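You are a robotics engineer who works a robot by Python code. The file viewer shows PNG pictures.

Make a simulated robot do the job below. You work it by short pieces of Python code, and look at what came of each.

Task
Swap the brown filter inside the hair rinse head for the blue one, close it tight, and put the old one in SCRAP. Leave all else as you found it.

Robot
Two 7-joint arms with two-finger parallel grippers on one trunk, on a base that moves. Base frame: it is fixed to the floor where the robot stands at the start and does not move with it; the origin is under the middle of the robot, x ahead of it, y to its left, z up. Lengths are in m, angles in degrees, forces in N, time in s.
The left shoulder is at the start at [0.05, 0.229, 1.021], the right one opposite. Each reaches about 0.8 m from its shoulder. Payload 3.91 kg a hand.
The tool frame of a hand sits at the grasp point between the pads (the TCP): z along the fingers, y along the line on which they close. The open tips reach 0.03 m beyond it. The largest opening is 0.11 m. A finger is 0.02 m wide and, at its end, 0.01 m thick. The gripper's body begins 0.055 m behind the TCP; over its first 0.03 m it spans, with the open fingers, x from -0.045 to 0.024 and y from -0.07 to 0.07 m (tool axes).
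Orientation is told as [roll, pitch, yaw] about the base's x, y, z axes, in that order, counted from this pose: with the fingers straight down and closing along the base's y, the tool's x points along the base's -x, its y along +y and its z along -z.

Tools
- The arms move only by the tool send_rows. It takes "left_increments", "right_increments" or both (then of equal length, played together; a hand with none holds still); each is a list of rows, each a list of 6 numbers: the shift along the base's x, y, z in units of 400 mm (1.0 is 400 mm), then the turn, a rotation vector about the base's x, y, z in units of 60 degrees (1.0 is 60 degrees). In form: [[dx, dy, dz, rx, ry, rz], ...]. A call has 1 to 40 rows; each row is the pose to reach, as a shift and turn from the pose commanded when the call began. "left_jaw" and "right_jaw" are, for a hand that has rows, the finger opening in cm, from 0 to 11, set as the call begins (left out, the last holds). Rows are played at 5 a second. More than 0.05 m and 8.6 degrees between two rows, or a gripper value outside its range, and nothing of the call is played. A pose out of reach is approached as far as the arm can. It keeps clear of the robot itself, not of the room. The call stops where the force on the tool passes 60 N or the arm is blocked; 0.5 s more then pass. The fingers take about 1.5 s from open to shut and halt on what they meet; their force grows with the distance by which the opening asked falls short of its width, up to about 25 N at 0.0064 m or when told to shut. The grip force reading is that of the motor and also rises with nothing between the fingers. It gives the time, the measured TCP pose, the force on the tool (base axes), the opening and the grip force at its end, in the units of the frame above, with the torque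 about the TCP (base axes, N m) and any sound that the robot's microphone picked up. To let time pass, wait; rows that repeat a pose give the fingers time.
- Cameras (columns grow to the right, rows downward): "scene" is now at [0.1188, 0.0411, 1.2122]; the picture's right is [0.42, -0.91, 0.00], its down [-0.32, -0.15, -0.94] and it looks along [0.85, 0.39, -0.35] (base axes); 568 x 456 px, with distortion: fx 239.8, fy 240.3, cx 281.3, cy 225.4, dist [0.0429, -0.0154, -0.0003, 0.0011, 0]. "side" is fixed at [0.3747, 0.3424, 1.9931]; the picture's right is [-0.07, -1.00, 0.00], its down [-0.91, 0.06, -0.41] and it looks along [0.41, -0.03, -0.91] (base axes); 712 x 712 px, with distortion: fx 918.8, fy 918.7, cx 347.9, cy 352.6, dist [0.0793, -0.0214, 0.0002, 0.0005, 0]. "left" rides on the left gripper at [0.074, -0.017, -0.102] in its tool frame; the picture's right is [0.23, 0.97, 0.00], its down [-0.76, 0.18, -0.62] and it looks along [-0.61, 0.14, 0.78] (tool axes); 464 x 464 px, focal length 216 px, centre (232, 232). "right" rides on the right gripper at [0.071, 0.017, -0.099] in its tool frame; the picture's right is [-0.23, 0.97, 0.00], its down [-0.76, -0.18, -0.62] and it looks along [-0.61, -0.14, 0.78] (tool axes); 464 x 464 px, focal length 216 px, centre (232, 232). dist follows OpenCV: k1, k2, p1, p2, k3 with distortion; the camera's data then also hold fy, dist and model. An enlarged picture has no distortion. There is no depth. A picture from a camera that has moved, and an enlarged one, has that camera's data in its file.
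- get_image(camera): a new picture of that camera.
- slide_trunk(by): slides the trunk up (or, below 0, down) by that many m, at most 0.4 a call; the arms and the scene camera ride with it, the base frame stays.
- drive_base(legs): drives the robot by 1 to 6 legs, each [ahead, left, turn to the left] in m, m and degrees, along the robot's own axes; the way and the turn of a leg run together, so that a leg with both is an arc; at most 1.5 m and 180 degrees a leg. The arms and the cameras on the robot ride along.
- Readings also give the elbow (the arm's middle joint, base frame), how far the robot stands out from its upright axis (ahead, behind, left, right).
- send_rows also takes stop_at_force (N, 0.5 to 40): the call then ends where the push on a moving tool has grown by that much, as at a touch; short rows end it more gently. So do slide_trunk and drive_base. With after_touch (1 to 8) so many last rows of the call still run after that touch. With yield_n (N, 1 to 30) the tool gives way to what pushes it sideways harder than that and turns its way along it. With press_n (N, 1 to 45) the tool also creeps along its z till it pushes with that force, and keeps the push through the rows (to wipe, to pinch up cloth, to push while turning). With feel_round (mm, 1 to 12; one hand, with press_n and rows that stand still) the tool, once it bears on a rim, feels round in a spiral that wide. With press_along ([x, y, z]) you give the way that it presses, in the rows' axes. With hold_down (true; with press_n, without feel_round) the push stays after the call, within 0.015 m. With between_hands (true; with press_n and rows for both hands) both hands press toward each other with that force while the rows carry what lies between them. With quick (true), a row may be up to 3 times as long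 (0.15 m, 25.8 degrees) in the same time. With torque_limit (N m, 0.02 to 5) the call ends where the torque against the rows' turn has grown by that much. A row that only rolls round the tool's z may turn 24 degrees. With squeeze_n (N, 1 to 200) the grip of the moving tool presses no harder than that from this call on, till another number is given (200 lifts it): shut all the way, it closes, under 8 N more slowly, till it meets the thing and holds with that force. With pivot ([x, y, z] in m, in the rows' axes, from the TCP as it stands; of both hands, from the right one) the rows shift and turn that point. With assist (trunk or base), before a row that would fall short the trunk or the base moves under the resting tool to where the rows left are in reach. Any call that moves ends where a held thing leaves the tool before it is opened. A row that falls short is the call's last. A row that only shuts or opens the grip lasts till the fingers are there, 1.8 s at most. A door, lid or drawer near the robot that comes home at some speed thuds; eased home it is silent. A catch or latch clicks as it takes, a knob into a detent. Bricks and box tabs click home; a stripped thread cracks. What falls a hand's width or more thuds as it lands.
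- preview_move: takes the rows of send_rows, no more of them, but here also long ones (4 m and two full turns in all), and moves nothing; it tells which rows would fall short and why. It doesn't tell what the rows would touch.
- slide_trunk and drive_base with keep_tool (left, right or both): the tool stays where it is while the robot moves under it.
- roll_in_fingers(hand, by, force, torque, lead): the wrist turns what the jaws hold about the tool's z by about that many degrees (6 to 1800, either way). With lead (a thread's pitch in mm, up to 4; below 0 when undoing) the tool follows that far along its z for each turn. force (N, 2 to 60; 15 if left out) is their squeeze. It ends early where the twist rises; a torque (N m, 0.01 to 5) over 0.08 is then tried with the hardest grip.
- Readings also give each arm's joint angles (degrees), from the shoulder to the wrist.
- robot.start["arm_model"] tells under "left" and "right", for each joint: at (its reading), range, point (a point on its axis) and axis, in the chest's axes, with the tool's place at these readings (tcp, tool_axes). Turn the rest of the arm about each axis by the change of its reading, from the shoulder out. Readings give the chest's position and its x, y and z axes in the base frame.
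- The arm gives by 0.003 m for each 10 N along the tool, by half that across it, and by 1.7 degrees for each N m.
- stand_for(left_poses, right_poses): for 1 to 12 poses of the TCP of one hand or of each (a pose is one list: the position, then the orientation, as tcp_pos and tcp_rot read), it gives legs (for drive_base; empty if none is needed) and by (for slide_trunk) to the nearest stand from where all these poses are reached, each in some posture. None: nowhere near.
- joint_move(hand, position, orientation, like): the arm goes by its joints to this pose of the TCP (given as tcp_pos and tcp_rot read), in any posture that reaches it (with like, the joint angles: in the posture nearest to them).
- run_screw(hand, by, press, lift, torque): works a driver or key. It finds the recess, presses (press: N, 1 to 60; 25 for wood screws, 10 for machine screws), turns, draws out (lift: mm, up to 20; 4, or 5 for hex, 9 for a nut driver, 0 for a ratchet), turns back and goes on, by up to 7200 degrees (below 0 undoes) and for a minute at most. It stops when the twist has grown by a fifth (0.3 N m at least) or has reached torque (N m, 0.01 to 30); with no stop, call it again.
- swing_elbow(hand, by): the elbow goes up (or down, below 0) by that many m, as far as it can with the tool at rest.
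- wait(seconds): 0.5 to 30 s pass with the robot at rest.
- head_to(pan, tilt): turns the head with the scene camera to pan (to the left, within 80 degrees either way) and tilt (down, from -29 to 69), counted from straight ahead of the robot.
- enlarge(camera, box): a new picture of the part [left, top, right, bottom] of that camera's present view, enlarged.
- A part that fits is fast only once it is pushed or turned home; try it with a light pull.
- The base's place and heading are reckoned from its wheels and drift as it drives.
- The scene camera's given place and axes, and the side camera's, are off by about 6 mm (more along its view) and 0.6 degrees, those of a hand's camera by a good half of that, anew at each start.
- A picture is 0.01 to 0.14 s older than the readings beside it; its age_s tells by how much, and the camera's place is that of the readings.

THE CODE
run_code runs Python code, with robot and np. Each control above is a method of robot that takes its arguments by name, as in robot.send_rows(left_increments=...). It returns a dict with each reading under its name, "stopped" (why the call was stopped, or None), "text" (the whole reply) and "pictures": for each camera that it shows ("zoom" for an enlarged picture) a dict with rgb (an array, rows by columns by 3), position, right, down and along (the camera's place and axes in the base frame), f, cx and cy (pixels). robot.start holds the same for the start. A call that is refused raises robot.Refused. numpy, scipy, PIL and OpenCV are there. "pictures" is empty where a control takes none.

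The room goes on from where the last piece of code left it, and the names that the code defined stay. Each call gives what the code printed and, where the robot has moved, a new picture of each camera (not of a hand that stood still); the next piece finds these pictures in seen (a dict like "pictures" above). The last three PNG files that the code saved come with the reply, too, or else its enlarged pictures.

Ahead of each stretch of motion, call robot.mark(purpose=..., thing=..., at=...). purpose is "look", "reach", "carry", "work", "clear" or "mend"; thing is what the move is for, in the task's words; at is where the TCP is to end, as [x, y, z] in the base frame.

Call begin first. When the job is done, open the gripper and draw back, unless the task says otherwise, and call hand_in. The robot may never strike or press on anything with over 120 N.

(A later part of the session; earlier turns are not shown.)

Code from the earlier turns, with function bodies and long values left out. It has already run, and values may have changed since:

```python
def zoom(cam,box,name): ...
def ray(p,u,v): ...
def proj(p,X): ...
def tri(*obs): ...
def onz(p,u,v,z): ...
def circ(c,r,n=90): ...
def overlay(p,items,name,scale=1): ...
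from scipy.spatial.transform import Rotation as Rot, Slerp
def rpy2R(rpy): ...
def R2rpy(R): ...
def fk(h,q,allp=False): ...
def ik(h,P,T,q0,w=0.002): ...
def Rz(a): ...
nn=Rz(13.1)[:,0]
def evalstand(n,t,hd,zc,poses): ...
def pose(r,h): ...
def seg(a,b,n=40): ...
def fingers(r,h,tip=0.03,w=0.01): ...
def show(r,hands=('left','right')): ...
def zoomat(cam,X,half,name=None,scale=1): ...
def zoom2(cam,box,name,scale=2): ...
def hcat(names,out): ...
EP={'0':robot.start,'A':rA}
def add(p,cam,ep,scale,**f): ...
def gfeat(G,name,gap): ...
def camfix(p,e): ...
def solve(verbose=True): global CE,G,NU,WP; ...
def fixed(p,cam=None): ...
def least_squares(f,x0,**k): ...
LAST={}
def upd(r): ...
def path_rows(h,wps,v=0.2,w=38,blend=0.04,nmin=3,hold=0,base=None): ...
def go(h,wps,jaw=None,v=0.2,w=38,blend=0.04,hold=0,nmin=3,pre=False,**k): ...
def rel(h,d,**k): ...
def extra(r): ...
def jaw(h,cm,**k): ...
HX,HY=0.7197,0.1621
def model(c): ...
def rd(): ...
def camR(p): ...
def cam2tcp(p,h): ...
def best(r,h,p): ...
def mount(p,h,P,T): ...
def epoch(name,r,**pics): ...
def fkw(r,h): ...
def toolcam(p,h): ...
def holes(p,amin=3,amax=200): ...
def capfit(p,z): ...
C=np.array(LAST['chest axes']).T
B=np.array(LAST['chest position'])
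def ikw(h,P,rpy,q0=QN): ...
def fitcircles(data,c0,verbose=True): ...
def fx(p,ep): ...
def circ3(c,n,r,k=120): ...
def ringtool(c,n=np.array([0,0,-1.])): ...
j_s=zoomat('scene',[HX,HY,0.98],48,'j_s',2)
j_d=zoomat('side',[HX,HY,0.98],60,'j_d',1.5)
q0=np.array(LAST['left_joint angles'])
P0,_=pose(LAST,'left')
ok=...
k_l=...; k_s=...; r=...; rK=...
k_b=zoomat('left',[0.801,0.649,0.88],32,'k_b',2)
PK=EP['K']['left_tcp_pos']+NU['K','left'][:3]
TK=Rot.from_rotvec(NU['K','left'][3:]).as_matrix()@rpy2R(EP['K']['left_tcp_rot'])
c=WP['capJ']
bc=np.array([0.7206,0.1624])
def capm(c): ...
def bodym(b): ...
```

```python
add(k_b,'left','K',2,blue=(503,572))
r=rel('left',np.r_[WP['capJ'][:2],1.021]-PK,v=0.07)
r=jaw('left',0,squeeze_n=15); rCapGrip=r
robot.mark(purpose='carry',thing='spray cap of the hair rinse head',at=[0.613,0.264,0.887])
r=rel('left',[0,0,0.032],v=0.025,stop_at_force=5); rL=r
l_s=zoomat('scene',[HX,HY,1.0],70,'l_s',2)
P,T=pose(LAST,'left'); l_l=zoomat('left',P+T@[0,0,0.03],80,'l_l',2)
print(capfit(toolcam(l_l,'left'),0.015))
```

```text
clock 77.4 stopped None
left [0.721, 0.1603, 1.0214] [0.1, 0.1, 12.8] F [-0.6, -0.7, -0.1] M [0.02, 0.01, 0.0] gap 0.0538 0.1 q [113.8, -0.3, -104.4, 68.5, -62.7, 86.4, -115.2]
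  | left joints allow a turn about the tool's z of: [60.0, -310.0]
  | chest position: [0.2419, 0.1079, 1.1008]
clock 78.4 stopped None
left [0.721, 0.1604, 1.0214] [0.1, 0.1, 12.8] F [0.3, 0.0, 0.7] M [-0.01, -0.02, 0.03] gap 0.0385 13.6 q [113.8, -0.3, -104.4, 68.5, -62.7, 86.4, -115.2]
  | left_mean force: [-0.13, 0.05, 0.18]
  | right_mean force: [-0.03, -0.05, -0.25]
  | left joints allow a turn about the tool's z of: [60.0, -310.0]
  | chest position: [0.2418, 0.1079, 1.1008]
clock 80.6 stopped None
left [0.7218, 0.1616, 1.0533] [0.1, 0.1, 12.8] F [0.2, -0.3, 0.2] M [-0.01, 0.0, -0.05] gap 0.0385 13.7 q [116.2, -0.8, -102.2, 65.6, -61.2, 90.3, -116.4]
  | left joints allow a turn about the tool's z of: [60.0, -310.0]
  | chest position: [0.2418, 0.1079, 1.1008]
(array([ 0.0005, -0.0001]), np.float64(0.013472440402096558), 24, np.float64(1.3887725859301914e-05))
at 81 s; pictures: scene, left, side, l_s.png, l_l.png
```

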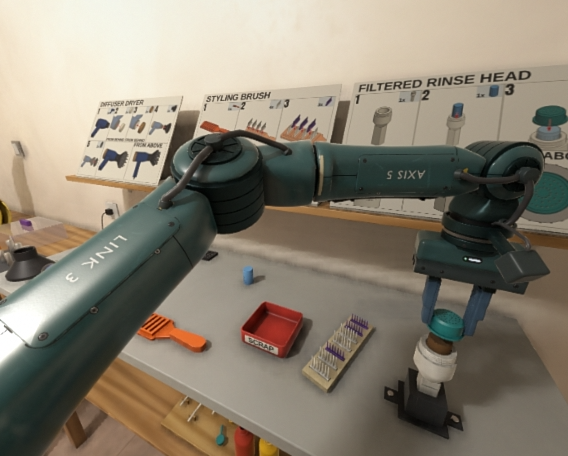

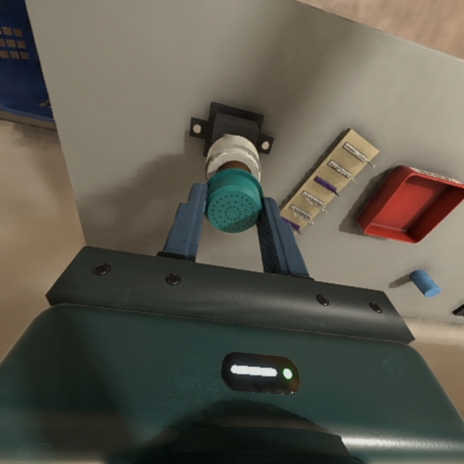

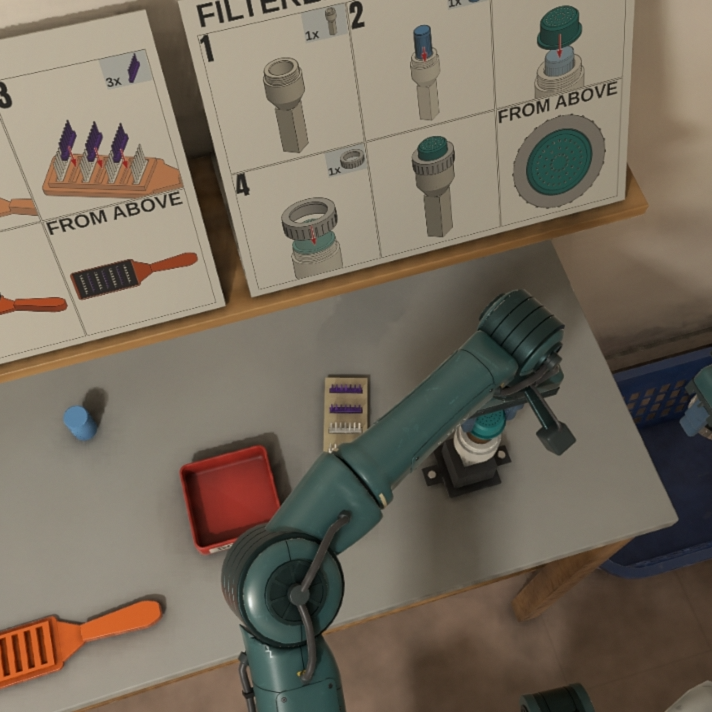

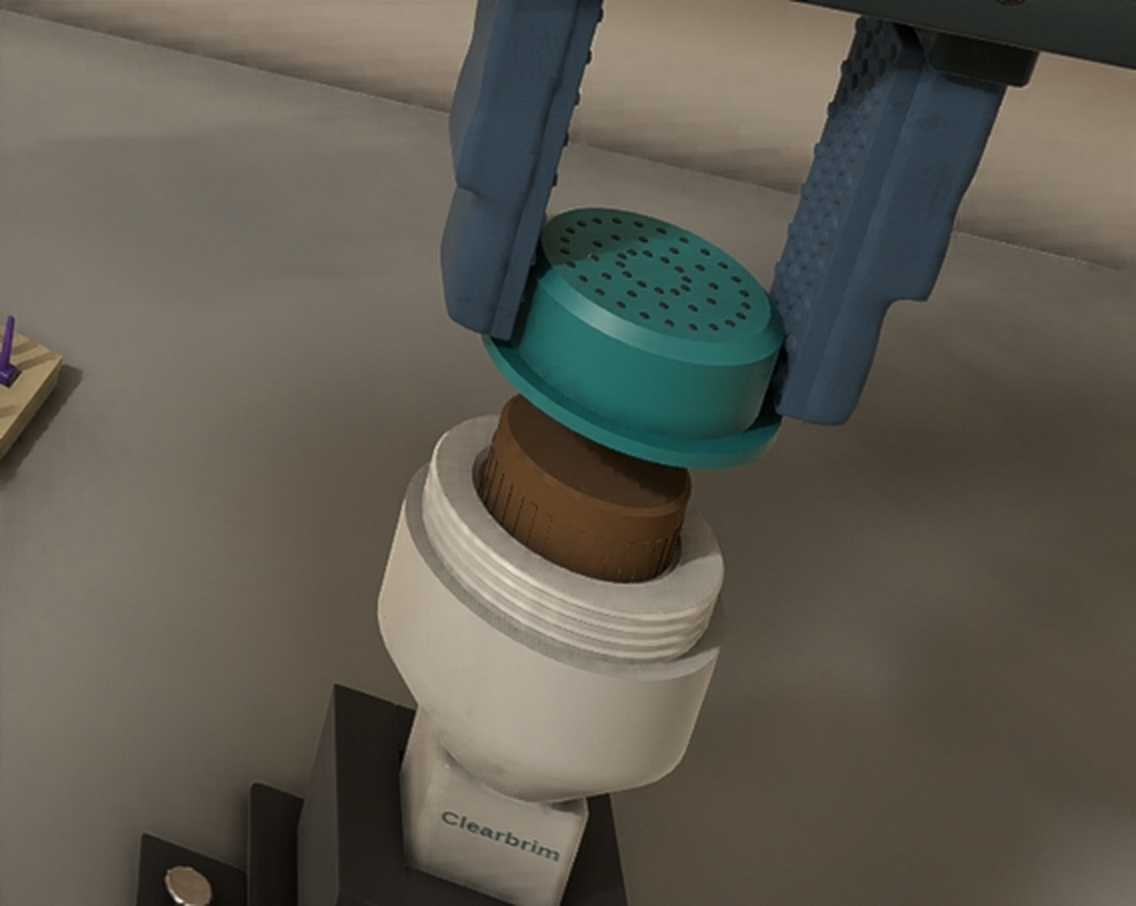

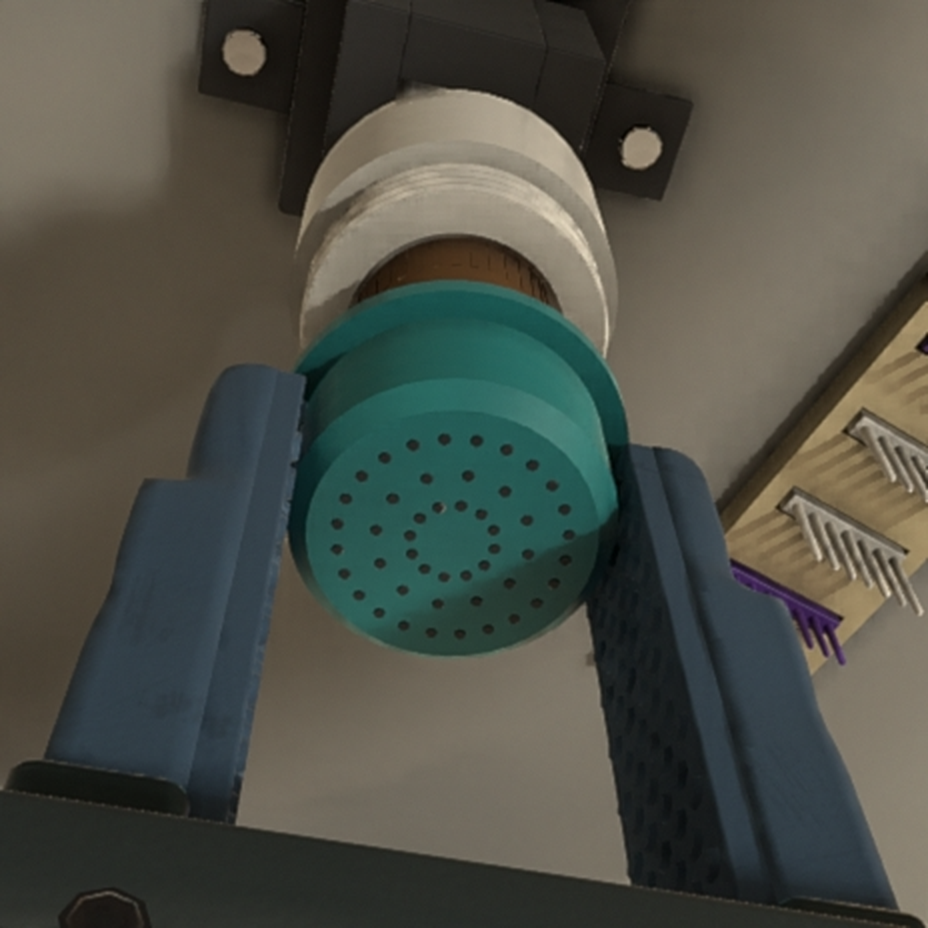

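```python
SP=np.array([0.613,0.263])
wp=[([0.66,0.22,1.058],None),([*SP,0.98],None),([*SP,0.892],None)]
go('left',wp,v=0.12,blend=0.03,pre=True)
r=go('left',wp,v=0.12,blend=0.03)
if not r['stopped']:
    r=rel('left',[0,0,-0.009],v=0.008,stop_at_force=2); rM=r
    P,T=pose(LAST,'left'); m_l=zoomat('left',P+T@[0,0,0.03],110,'m_l',1.5)
```

```text
14 every row is in reach
clock 83.8 stopped None
left [0.6127, 0.2626, 0.8921] [0.1, 0.1, 12.8] F [0.8, 0.3, -0.2] M [0.0, -0.02, 0.03] gap 0.0385 13.5 q [109.4, 24.2, -115.2, 110.3, -78.4, 68.6, -100.2]
  | left joints allow a turn about the tool's z of: [70.0, -290.0]
  | chest position: [0.2424, 0.1093, 1.1013]
clock 85.8 stopped stopped in row 7 (left hand): the force on the tool changed by as much as was asked; the commanded pose now lies on the row's line, as far along as the tool got
left [0.6123, 0.2624, 0.8855] [0.1, 0.1, 12.8] F [-0.1, 0.4, 0.3] M [-0.07, -0.03, -0.02] gap 0.0385 13.7 q [108.7, 24.0, -115.7, 110.1, -79.2, 68.1, -100.0]
  | left joints allow a turn about the tool's z of: [70.0, -290.0]
  | chest position: [0.2423, 0.1092, 1.1013]
  | stopped in row 7 (left hand): the force on the tool changed by as much as was asked; the commanded pose now lies on the row's line, as far along as the tool got
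at 86 s; pictures: scene, left, side, m_l.png
```

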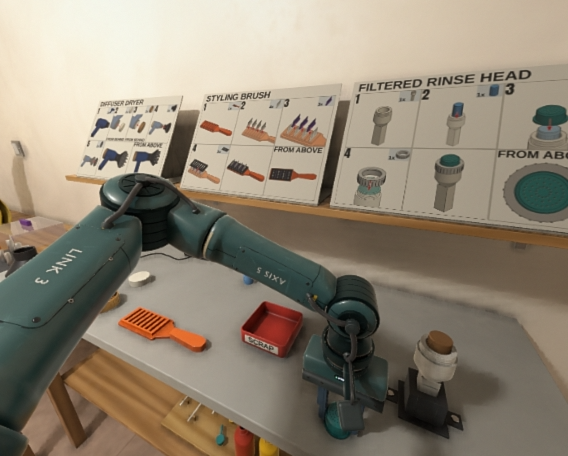

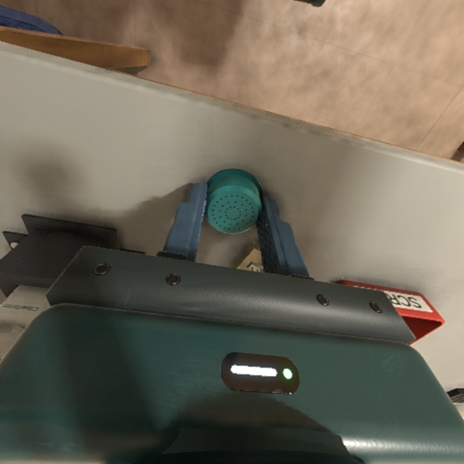

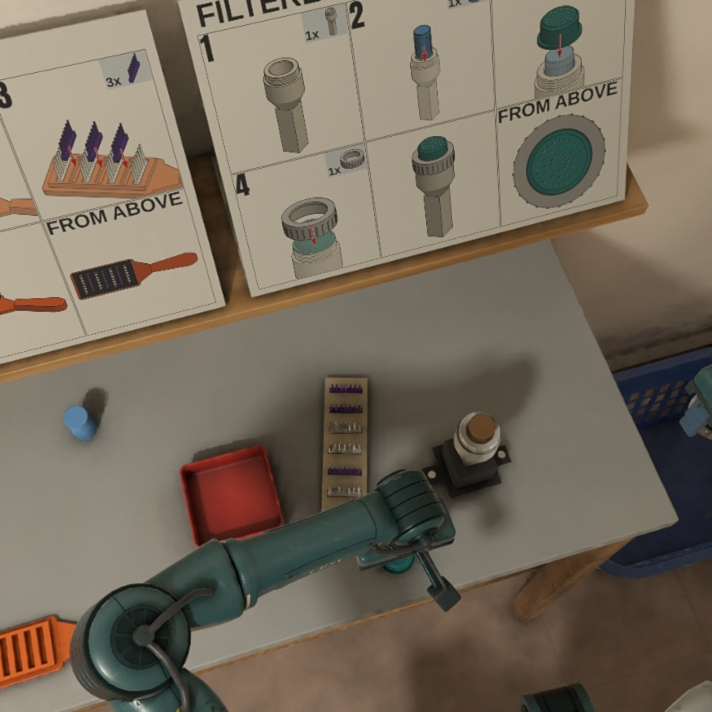

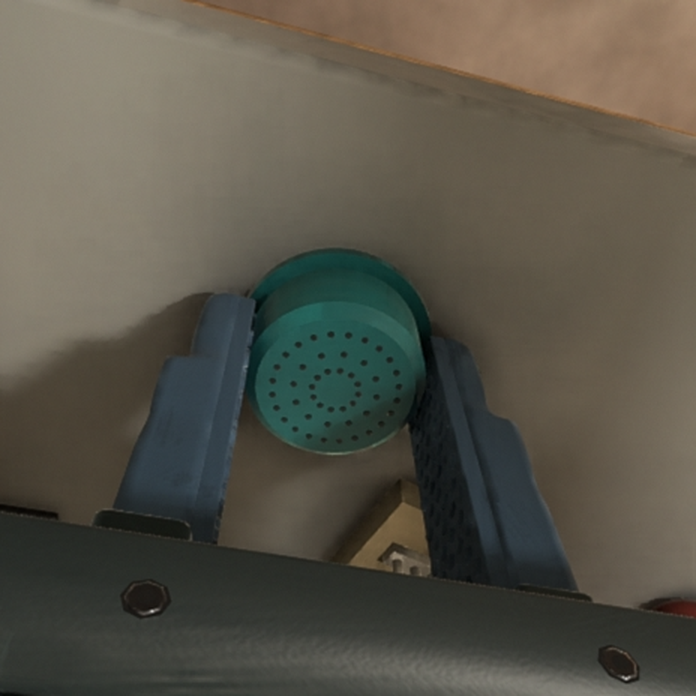

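```python
m_s=zoomat('scene',[HX,HY,0.98],48,'m_s',2)
m_d=zoomat('side',[HX,HY,0.98],60,'m_d',1.5)
m_r=zoomat('right',[HX,HY,0.98],44,'m_r',2)
```

```text
at 86 s; pictures: m_s.png, m_d.png, m_r.png
```

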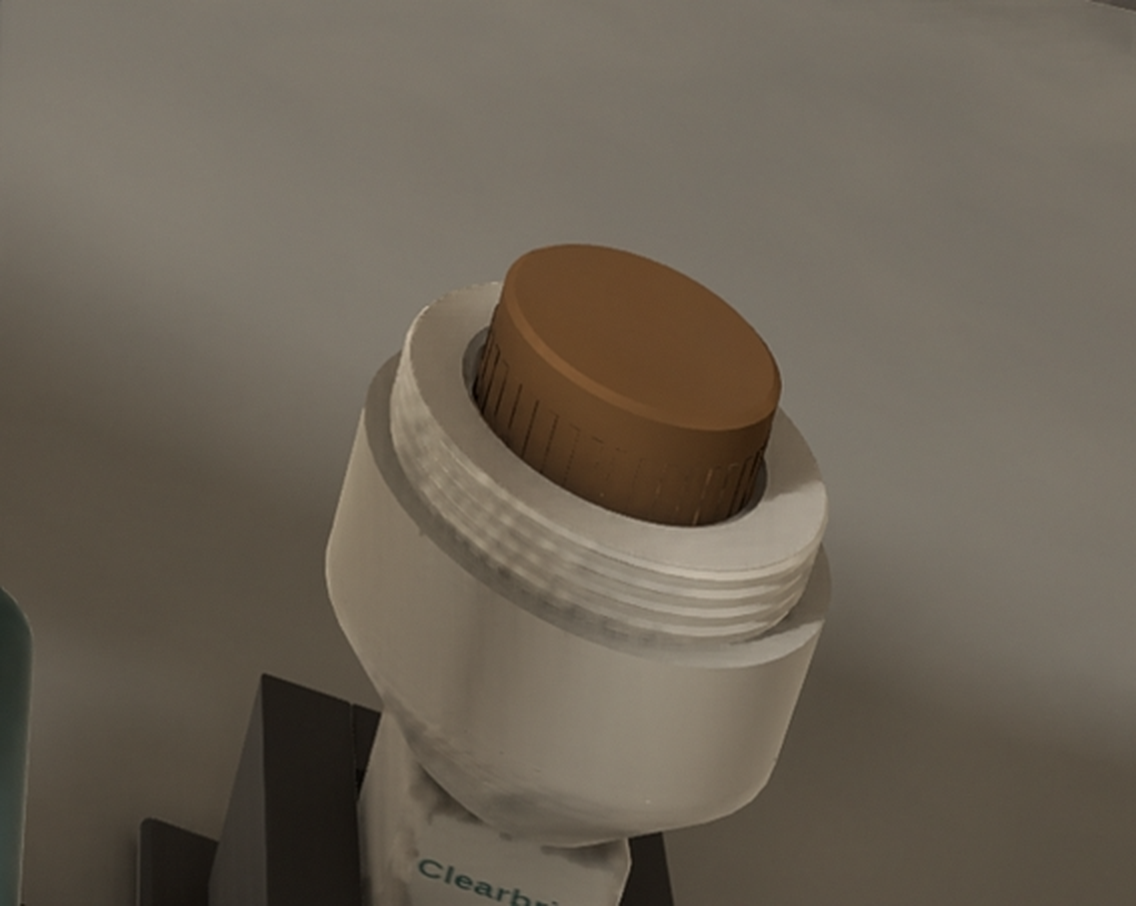

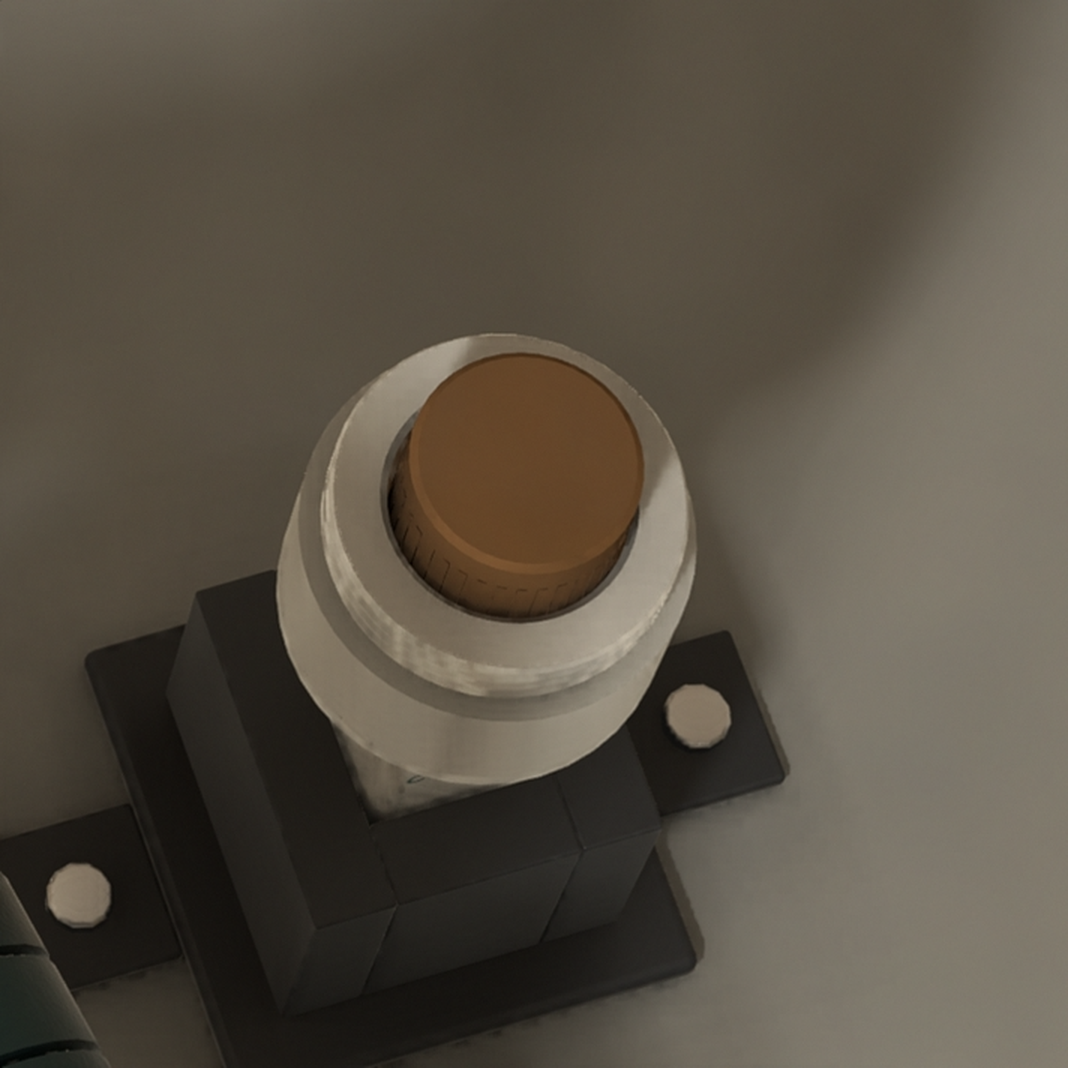

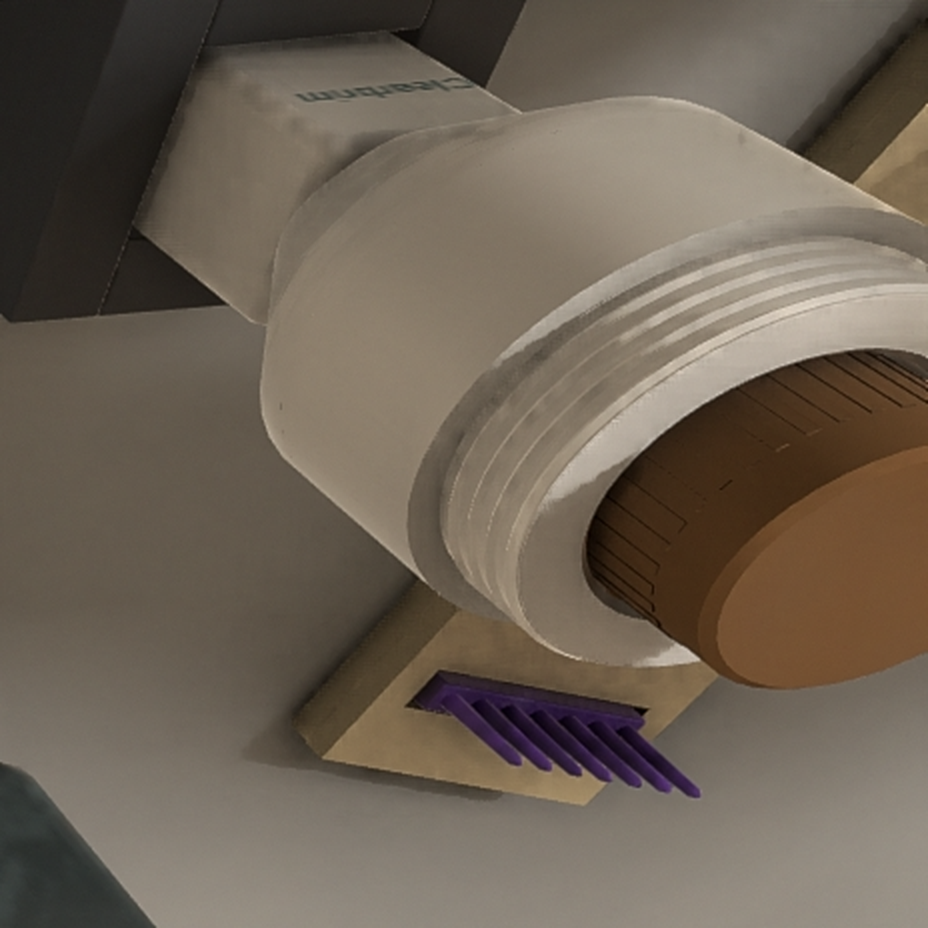

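```python
solve(False)
def px(u,v,s): return (u+.5)/s-.5,(v+.5)/s-.5
def reg(p,s,**f):
    q=fixed(p); sh=[]
    for k,(u,v) in f.items():
        o,d=ray(q,*px(u,v,s)); e=WP[k]-o; sh.append(e-d*(e@d))
    q['position']=q['position']+np.mean(sh,0); print('reg shift mm',np.round(np.array(sh)*1000,2)); return q
S=reg(m_s,2,blkLB=(264,673)); Dd=reg(m_d,1.5,boltL=(79,894),boltR=(699,715))
BT,e=tri((S,*px(646,332,2)),(Dd,*px(528,461,1.5))); print('brown top',BT,e)
def circfit(p,s,pts,z):
    o=np.array([onz(p,*px(u,v,s),z)[:2] for u,v in pts]); a=np.linalg.lstsq(np.c_[2*o,np.ones(len(o))],(o**2).sum(1),rcond=None)[0]
    return a[:2],np.sqrt(a[2]+a[:2]@a[:2])
print('bore',circfit(Dd,1.5,[(410,420),(382,495),(400,555),(450,603),(520,623),(590,601),(630,556),(640,515)],0.985))
print('bore',circfit(S,2,[(485,328),(463,368),(480,415),(530,467),(600,507),(690,527),(745,511),(767,474)],0.985))
print('blue',WP['blue'])
robot.mark(purpose='clear',thing='spray cap of the hair rinse head',at=[0.6125,0.2625,0.98])
r=jaw('left',5.0)
robot.mark(purpose='reach',thing='brown filter',at=[float(BT[0]),float(BT[1]),1.018])
r=go('left',[([0.6123,0.2624,0.99],None),([0.665,0.215,1.055],None),([BT[0],BT[1],1.055],None),([BT[0],BT[1],1.036],None)],v=0.13,blend=0.025); rN=r
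n_l=zoomat('left',BT,90); n_s=zoomat('scene',BT,70)
P,T=pose(LAST,'left'); mount(n_l,'left',P,T)
overlay(fixed(n_l),[(circ(BT,0.014),'yellow'),(circ(BT-[0,0,.001],0.015),'yellow')],'o1',2)
```

```text
reg shift mm [[ 0.   -0.07 -0.  ]]
reg shift mm [[-0.1  -0.07 -0.02]
 [ 0.01  0.02  0.  ]]
brown top [0.7213 0.1616 0.9992] [0.0002, 0.0002]
bore (array([0.7211, 0.1621]), np.float64(0.016627650664278983))
bore (array([0.7208, 0.1623]), np.float64(0.016605896328860347))
blue [0.8017 0.6496 0.9002]
clock 86.3 stopped None
left [0.6123, 0.2625, 0.8854] [0.1, 0.1, 12.8] F [0.7, -0.2, -0.1] M [-0.02, -0.01, 0.05] gap 0.0504 0.0 q [108.7, 24.0, -115.7, 110.1, -79.2, 68.1, -100.0]
  | left_mean force: [0.06, 0.13, -0.16]
  | right_mean force: [-0.01, -0.18, -0.15]
  | left joints allow a turn about the tool's z of: [70.0, -290.0]
  | chest position: [0.2424, 0.1092, 1.1013]
clock 89.5 stopped None
left [0.7219, 0.1612, 1.0361] [0.1, 0.1, 12.8] F [-0.6, -0.3, -0.3] M [0.0, 0.0, -0.01] gap 0.0504 0.1 q [115.1, -0.6, -103.4, 67.0, -61.7, 88.3, -115.9]
  | left joints allow a turn about the tool's z of: [60.0, -310.0]
  | chest position: [0.2424, 0.1092, 1.1012]
at 90 s; pictures: scene, left, side, o1.png
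```

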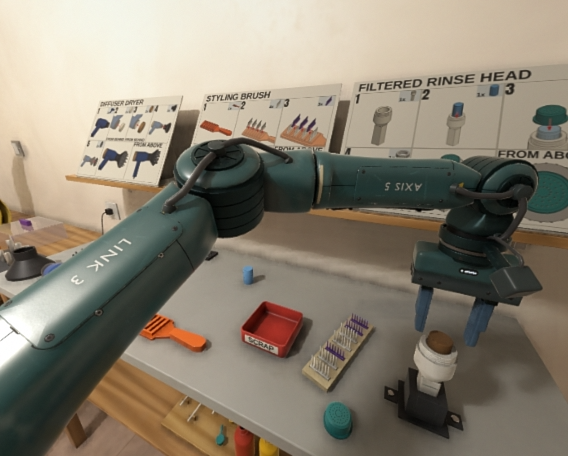

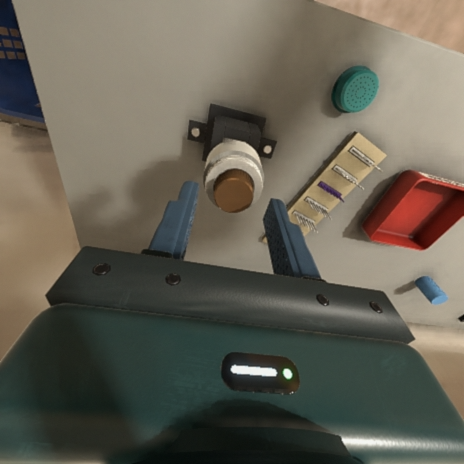

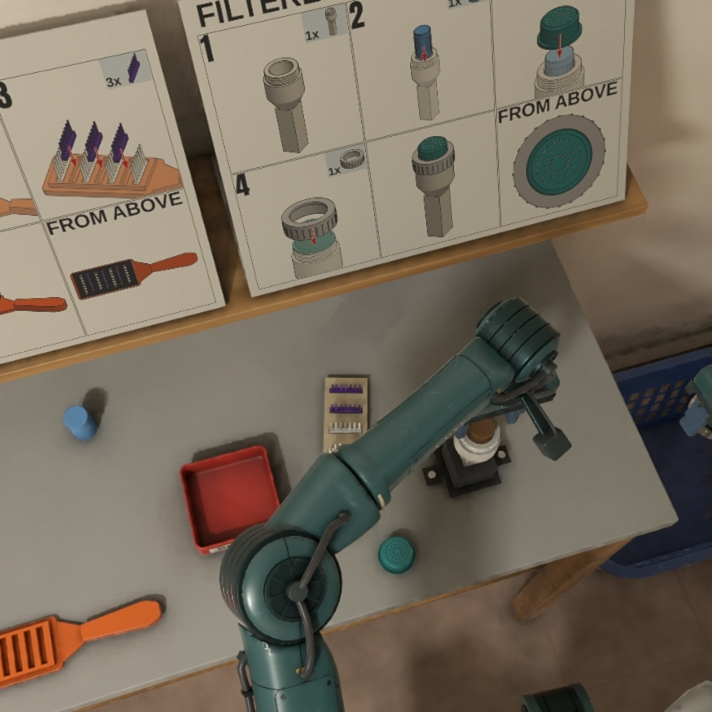

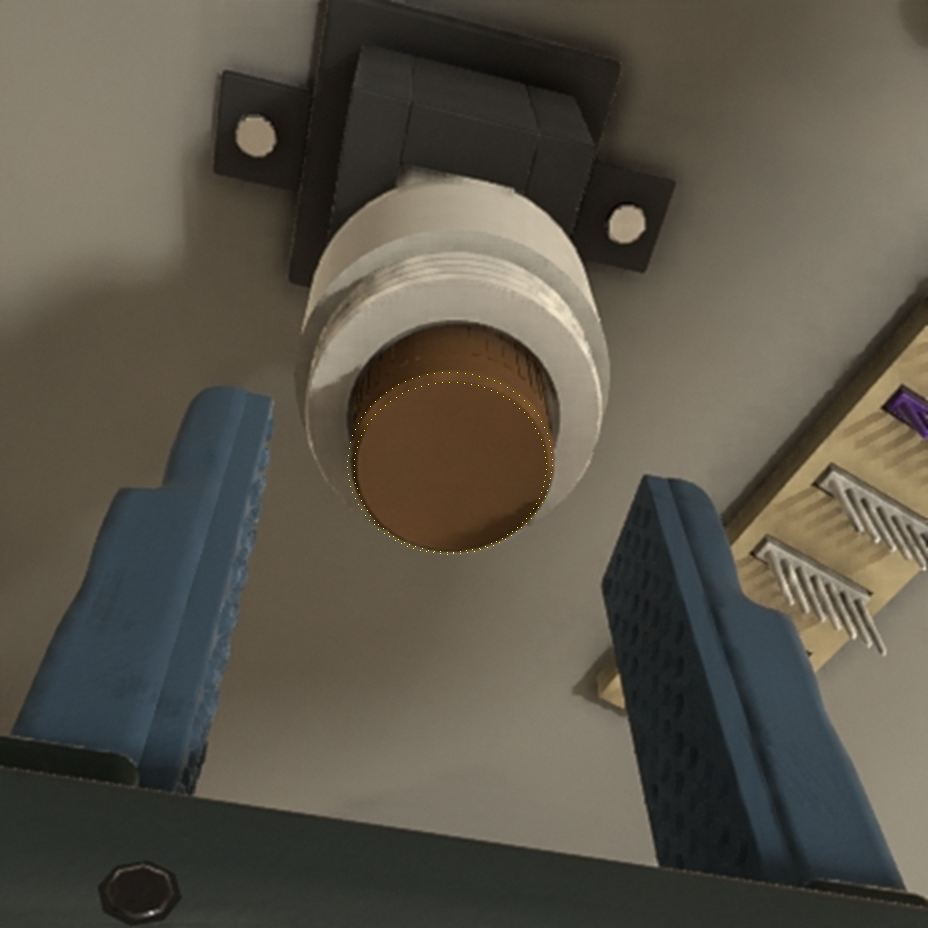

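```python
BORE=np.array([0.7210,0.1622,0.985])
r=go('left',[([0.7211,0.1618,1.0172],None)],v=0.06,jaw=4.0)
r=jaw('left',0,squeeze_n=15); rBrownGrip=r
robot.mark(purpose='carry',thing='brown filter',at=[0.690,0.4595,0.921])
r=rel('left',[0,0,0.048],v=0.025,stop_at_force=6); rO=r
o_s=zoomat('scene',[HX,HY,1.0],70,'o_s',1.5)
```

```text
clock 90.6 stopped None
left [0.7215, 0.1608, 1.0181] [0.1, 0.1, 12.8] F [-1.0, -0.5, 0.3] M [0.02, -0.02, 0.0] gap 0.0399 0.1 q [113.5, 0.0, -104.3, 69.2, -63.0, 86.1, -114.8]
  | left joints allow a turn about the tool's z of: [60.0, -310.0]
  | chest position: [0.2424, 0.1092, 1.1012]
clock 91.6 stopped None
left [0.7214, 0.1609, 1.0179] [0.1, 0.1, 12.8] F [-0.4, 0.0, -1.2] M [-0.02, 0.01, -0.01] gap 0.0289 13.3 q [113.5, 0.0, -104.3, 69.2, -63.0, 86.1, -114.8]
  | left_mean force: [-0.08, 0.01, -0.22]
  | right_mean force: [0.1, 0.47, -0.39]
  | left joints allow a turn about the tool's z of: [60.0, -310.0]
  | chest position: [0.2423, 0.1092, 1.1012]
clock 94.3 stopped None
left [0.7206, 0.1629, 1.0649] [0.1, 0.1, 12.8] F [0.2, -0.1, -0.4] M [0.06, 0.02, -0.02] gap 0.0289 13.1 q [116.9, -0.9, -101.3, 64.6, -61.0, 91.8, -116.9]
  | left joints allow a turn about the tool's z of: [60.0, -310.0]
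  | chest position: [0.2424, 0.1092, 1.1012]
at 94 s; pictures: scene, left, side, o_s.png
```

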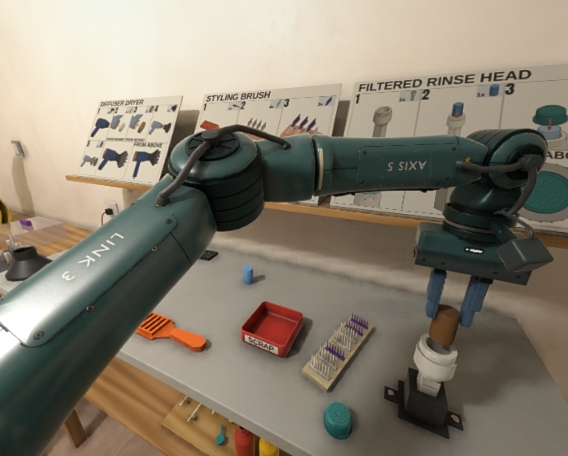

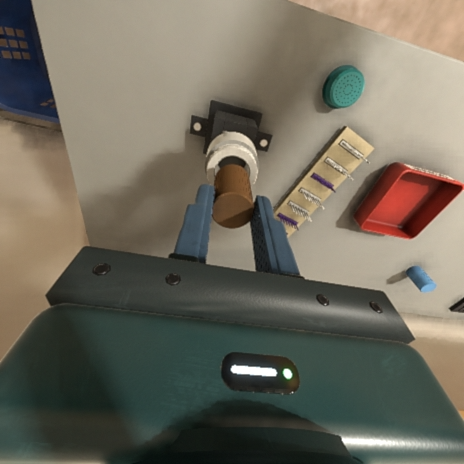

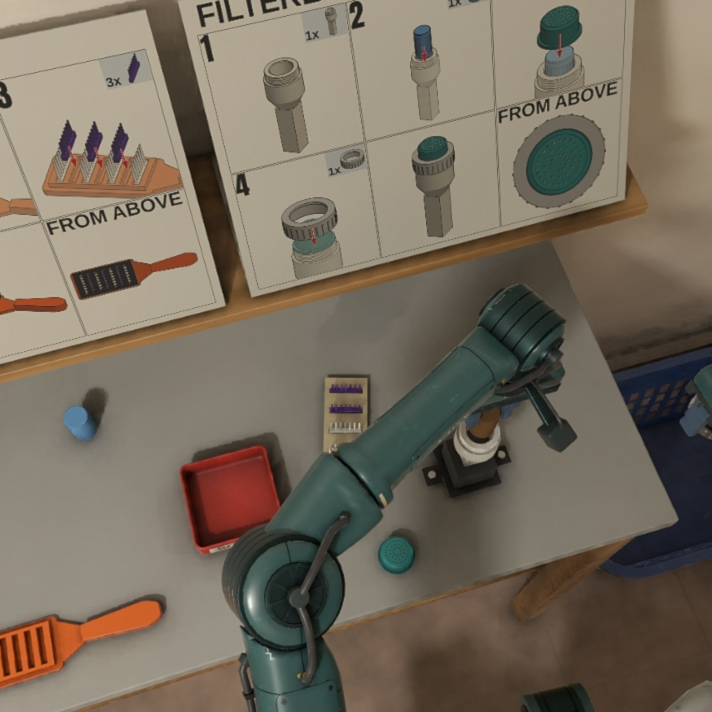

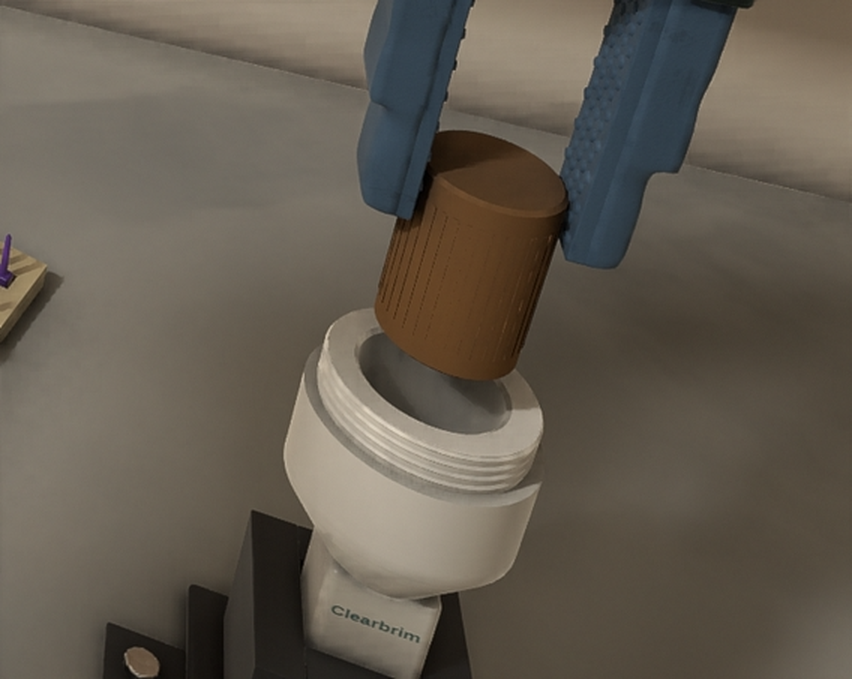

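```python
wp=[([0.715,0.22,1.068],None),([0.692,0.445,1.02],None),([0.690,0.4595,0.975],None),([0.690,0.4595,0.928],None)]
r=go('left',wp,v=0.15,blend=0.04)
if not r['stopped']:
    r=rel('left',[0,0,-0.012],v=0.008,stop_at_force=2); rP=r
    P,T=pose(LAST,'left'); p_s=zoomat('scene',[0.69,0.46,0.89],60,'p_s',1.5)
    p_d=zoomat('side',[HX,HY,0.98],60,'p_d',1.5)
    p_sh=zoomat('scene',[0.80,0.65,1.02],130,'p_sh',1.5)
```

```text
clock 97.7 stopped None
left [0.6906, 0.4597, 0.9288] [0.1, 0.1, 12.8] F [-0.1, 1.2, -0.6] M [-0.03, 0.01, 0.01] gap 0.0289 13.3 q [108.4, 42.3, -113.8, 88.2, -76.0, 79.6, -138.2]
  | left joints allow a turn about the tool's z of: [30.0, -320.0]
  | chest position: [0.2424, 0.1093, 1.1012]
clock 99.7 stopped stopped in row 8 (left hand): the force on the tool changed by as much as was asked; the commanded pose now lies on the row's line, as far along as the tool got
left [0.6897, 0.46, 0.9212] [0.1, 0.1, 12.8] F [-0.4, 1.1, 0.3] M [0.01, 0.01, 0.01] gap 0.0289 13.2 q [107.6, 42.4, -113.9, 88.4, -76.6, 78.9, -138.0]
  | left joints allow a turn about the tool's z of: [30.0, -320.0]
  | chest position: [0.2423, 0.1092, 1.1011]
  | stopped in row 8 (left hand): the force on the tool changed by as much as was asked; the commanded pose now lies on the row's line, as far along as the tool got
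at 100 s; pictures: scene, left, side, p_s.png, p_d.png, p_sh.png
```

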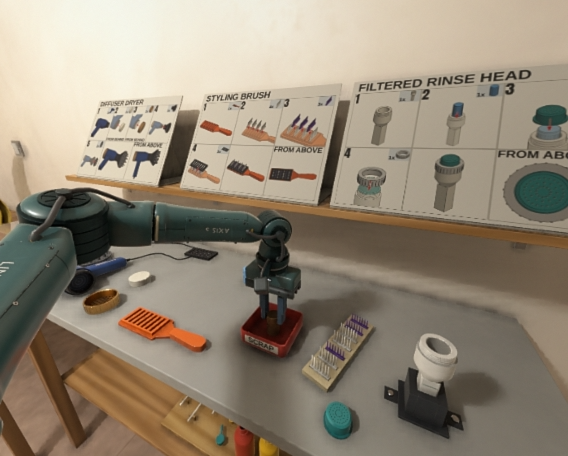

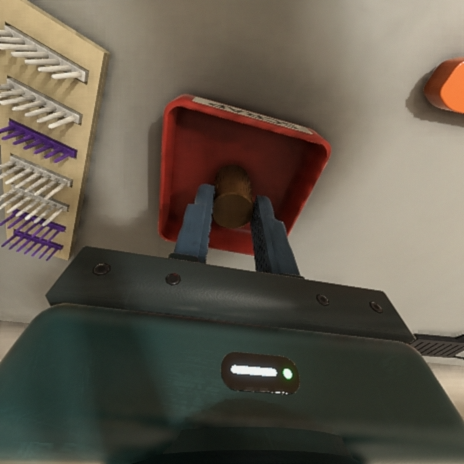

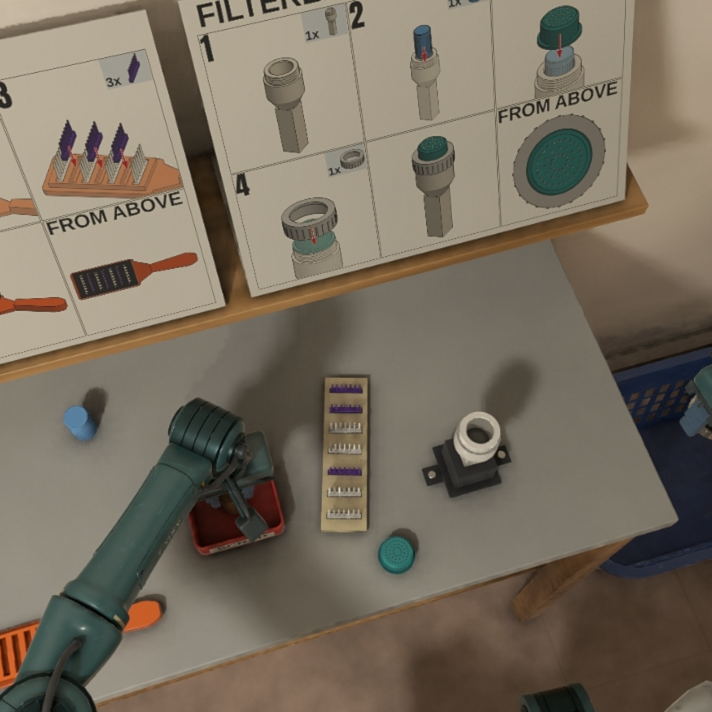

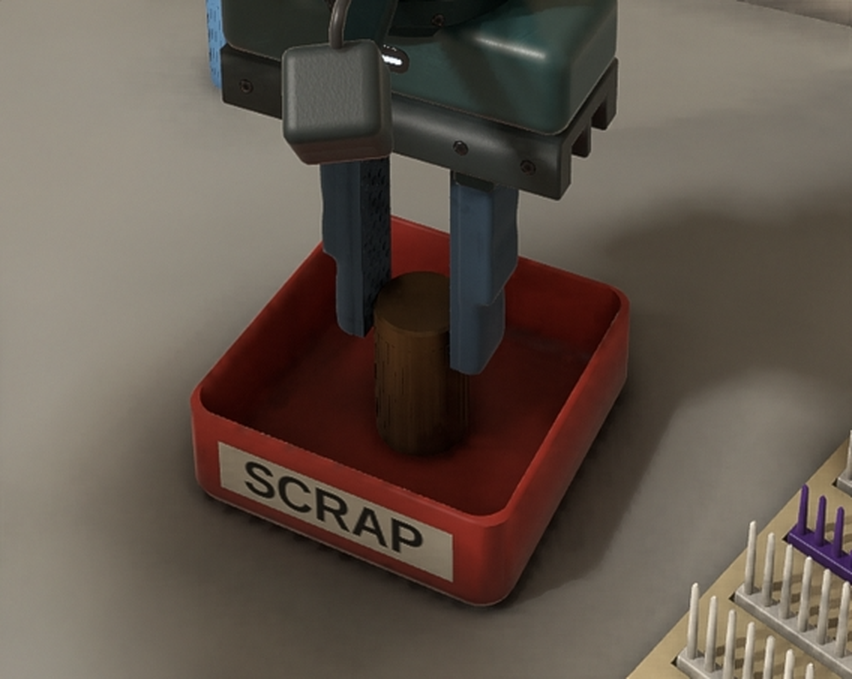

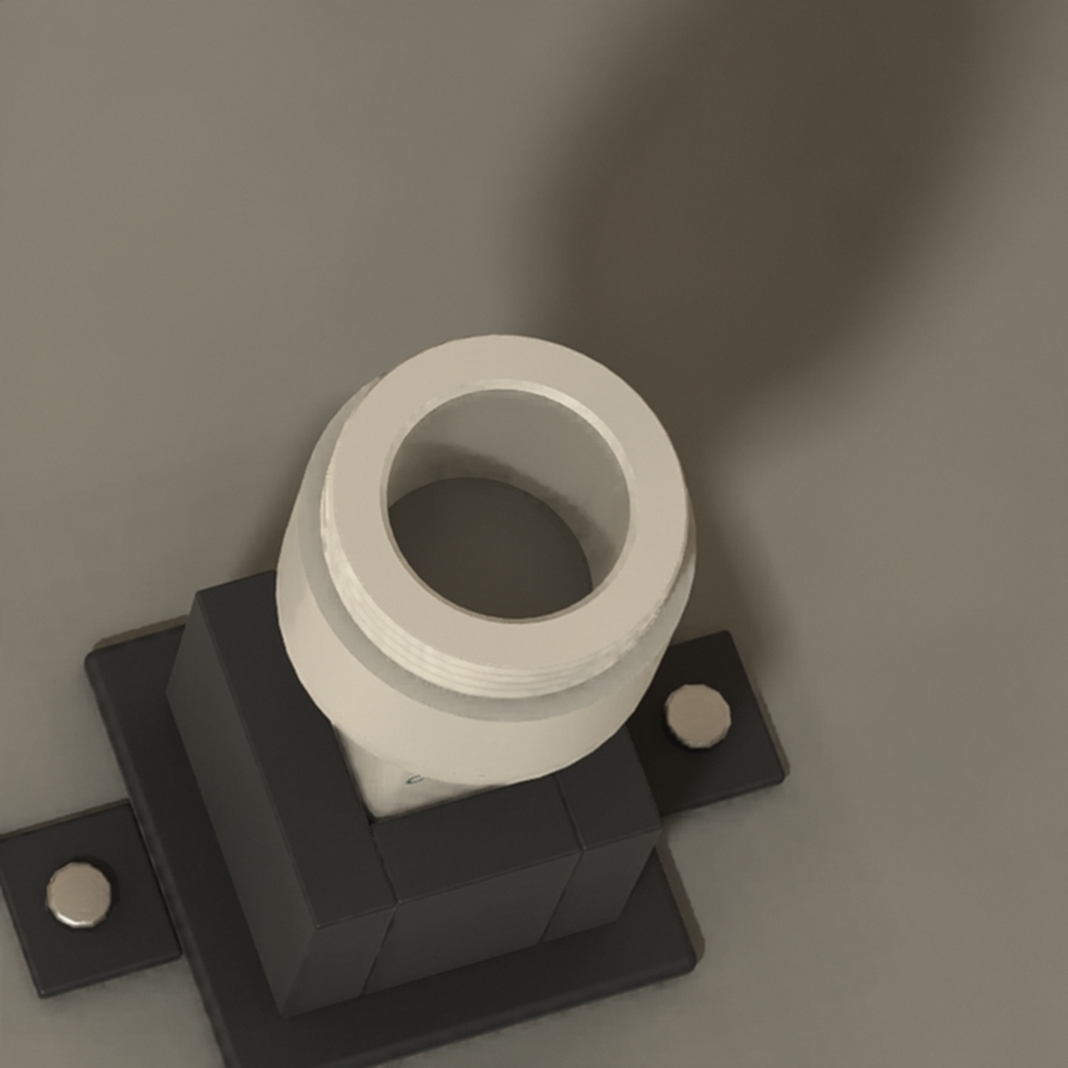

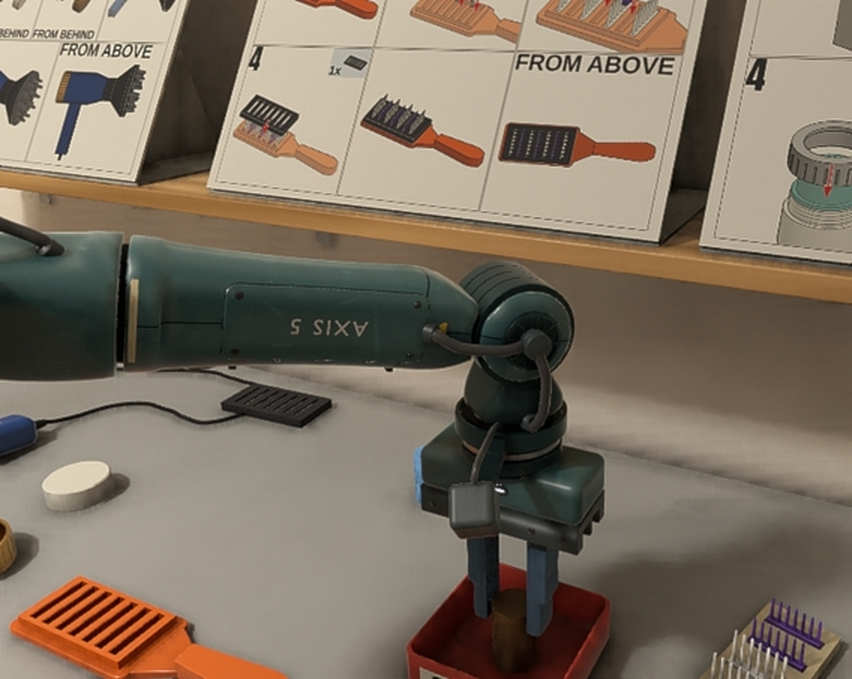

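```python
oriB=[0,-35,22]; TB=rpy2R(oriB); fw=Rz(22)[:,0]
def bluetcp(top): return top-0.003*fw-np.array([0,0,0.014])-TB@np.array([0.01,0,0.0304])
gB=bluetcp(WP['blue']); preB=gB-TB[:,2]*0.045; print(gB,preB)
P,T=pose(LAST,'left')
wpB=[(P+[0,0,0.045],None),(preB-TB[:,2]*0.012-fw*0.015,oriB),(preB,None)]
rows=path_rows('left',wpB,v=0.13,w=30,blend=0.025); q=np.array(LAST['left_joint angles'])
for rw in rows:
    p=P+np.array(rw[:3])*.4; R=Rot.from_rotvec(np.radians(np.array(rw[3:])*60)).as_matrix()@T
    q,e,er=ikw('left',p,R2rpy(R),q); w=p-R[:,2]*0.19
    print(p,np.round(q),'wrist to shelf',np.hypot(0.891-w@nn,max(0,1.113-w[2])).round(3))
go('left',wpB,v=0.13,w=30,blend=0.025,pre=True)
for y in (-20,-45,-60,-75): print(y,np.round(ikw('left',BORE+[0,0,0.06]-rpy2R([0,-35,y])[:,2]*0.02,[0,-35,y])[0]))
```

```text
[0.7903 0.6451 0.9168] [0.7664 0.6354 0.9537]
[0.6897 0.46   0.9294] [ 108.   42. -114.   88.  -76.   80. -139.] wrist to shelf 0.115
[0.6897 0.46   0.9457] [ 110.   42. -113.   88.  -75.   82. -139.] wrist to shelf 0.115
[0.6922 0.4674 0.9623] [ 111.   43. -112.   87.  -75.   83. -140.] wrist to shelf 0.113
[0.6989 0.4871 0.9658] [ 112.   45. -113.   88.  -78.   80. -139.] wrist to shelf 0.118
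[0.7067 0.5104 0.9654] [ 112.   48. -113.   88.  -82.   77. -140.] wrist to shelf 0.121
[0.7146 0.5336 0.965 ] [ 112.   50. -114.   89.  -86.   73. -140.] wrist to shelf 0.124
[0.7224 0.5569 0.9646] [ 112.   53. -115.   88.  -90.   69. -139.] wrist to shelf 0.126
[0.7303 0.5801 0.9643] [ 112.   55. -115.   88.  -94.   64. -139.] wrist to shelf 0.128
[0.7381 0.6034 0.9639] [ 111.   57. -115.   87.  -98.   60. -138.] wrist to shelf 0.129
[0.7474 0.625  0.9625] [ 110.   58. -116.   86. -102.   55. -137.] wrist to shelf 0.129
[0.7595 0.6326 0.957 ] [ 108.   56. -115.   82. -101.   53. -139.] wrist to shelf 0.116
[0.7664 0.6354 0.9537] [ 107.   55. -115.   79. -100.   52. -140.] wrist to shelf 0.108
12 every row is in reach
-20 [ 107.   18.  -87.  103. -101.   74. -124.]
-45 [ 101.   23.  -82.  100.  -90.   67. -158.]
-60 [  93.   22.  -73.   98.  -90.   73. -172.]
-75 [  95.   23.  -75.  102.  -90.   70. -172.]
at 100 s; pictures: scene, side
```

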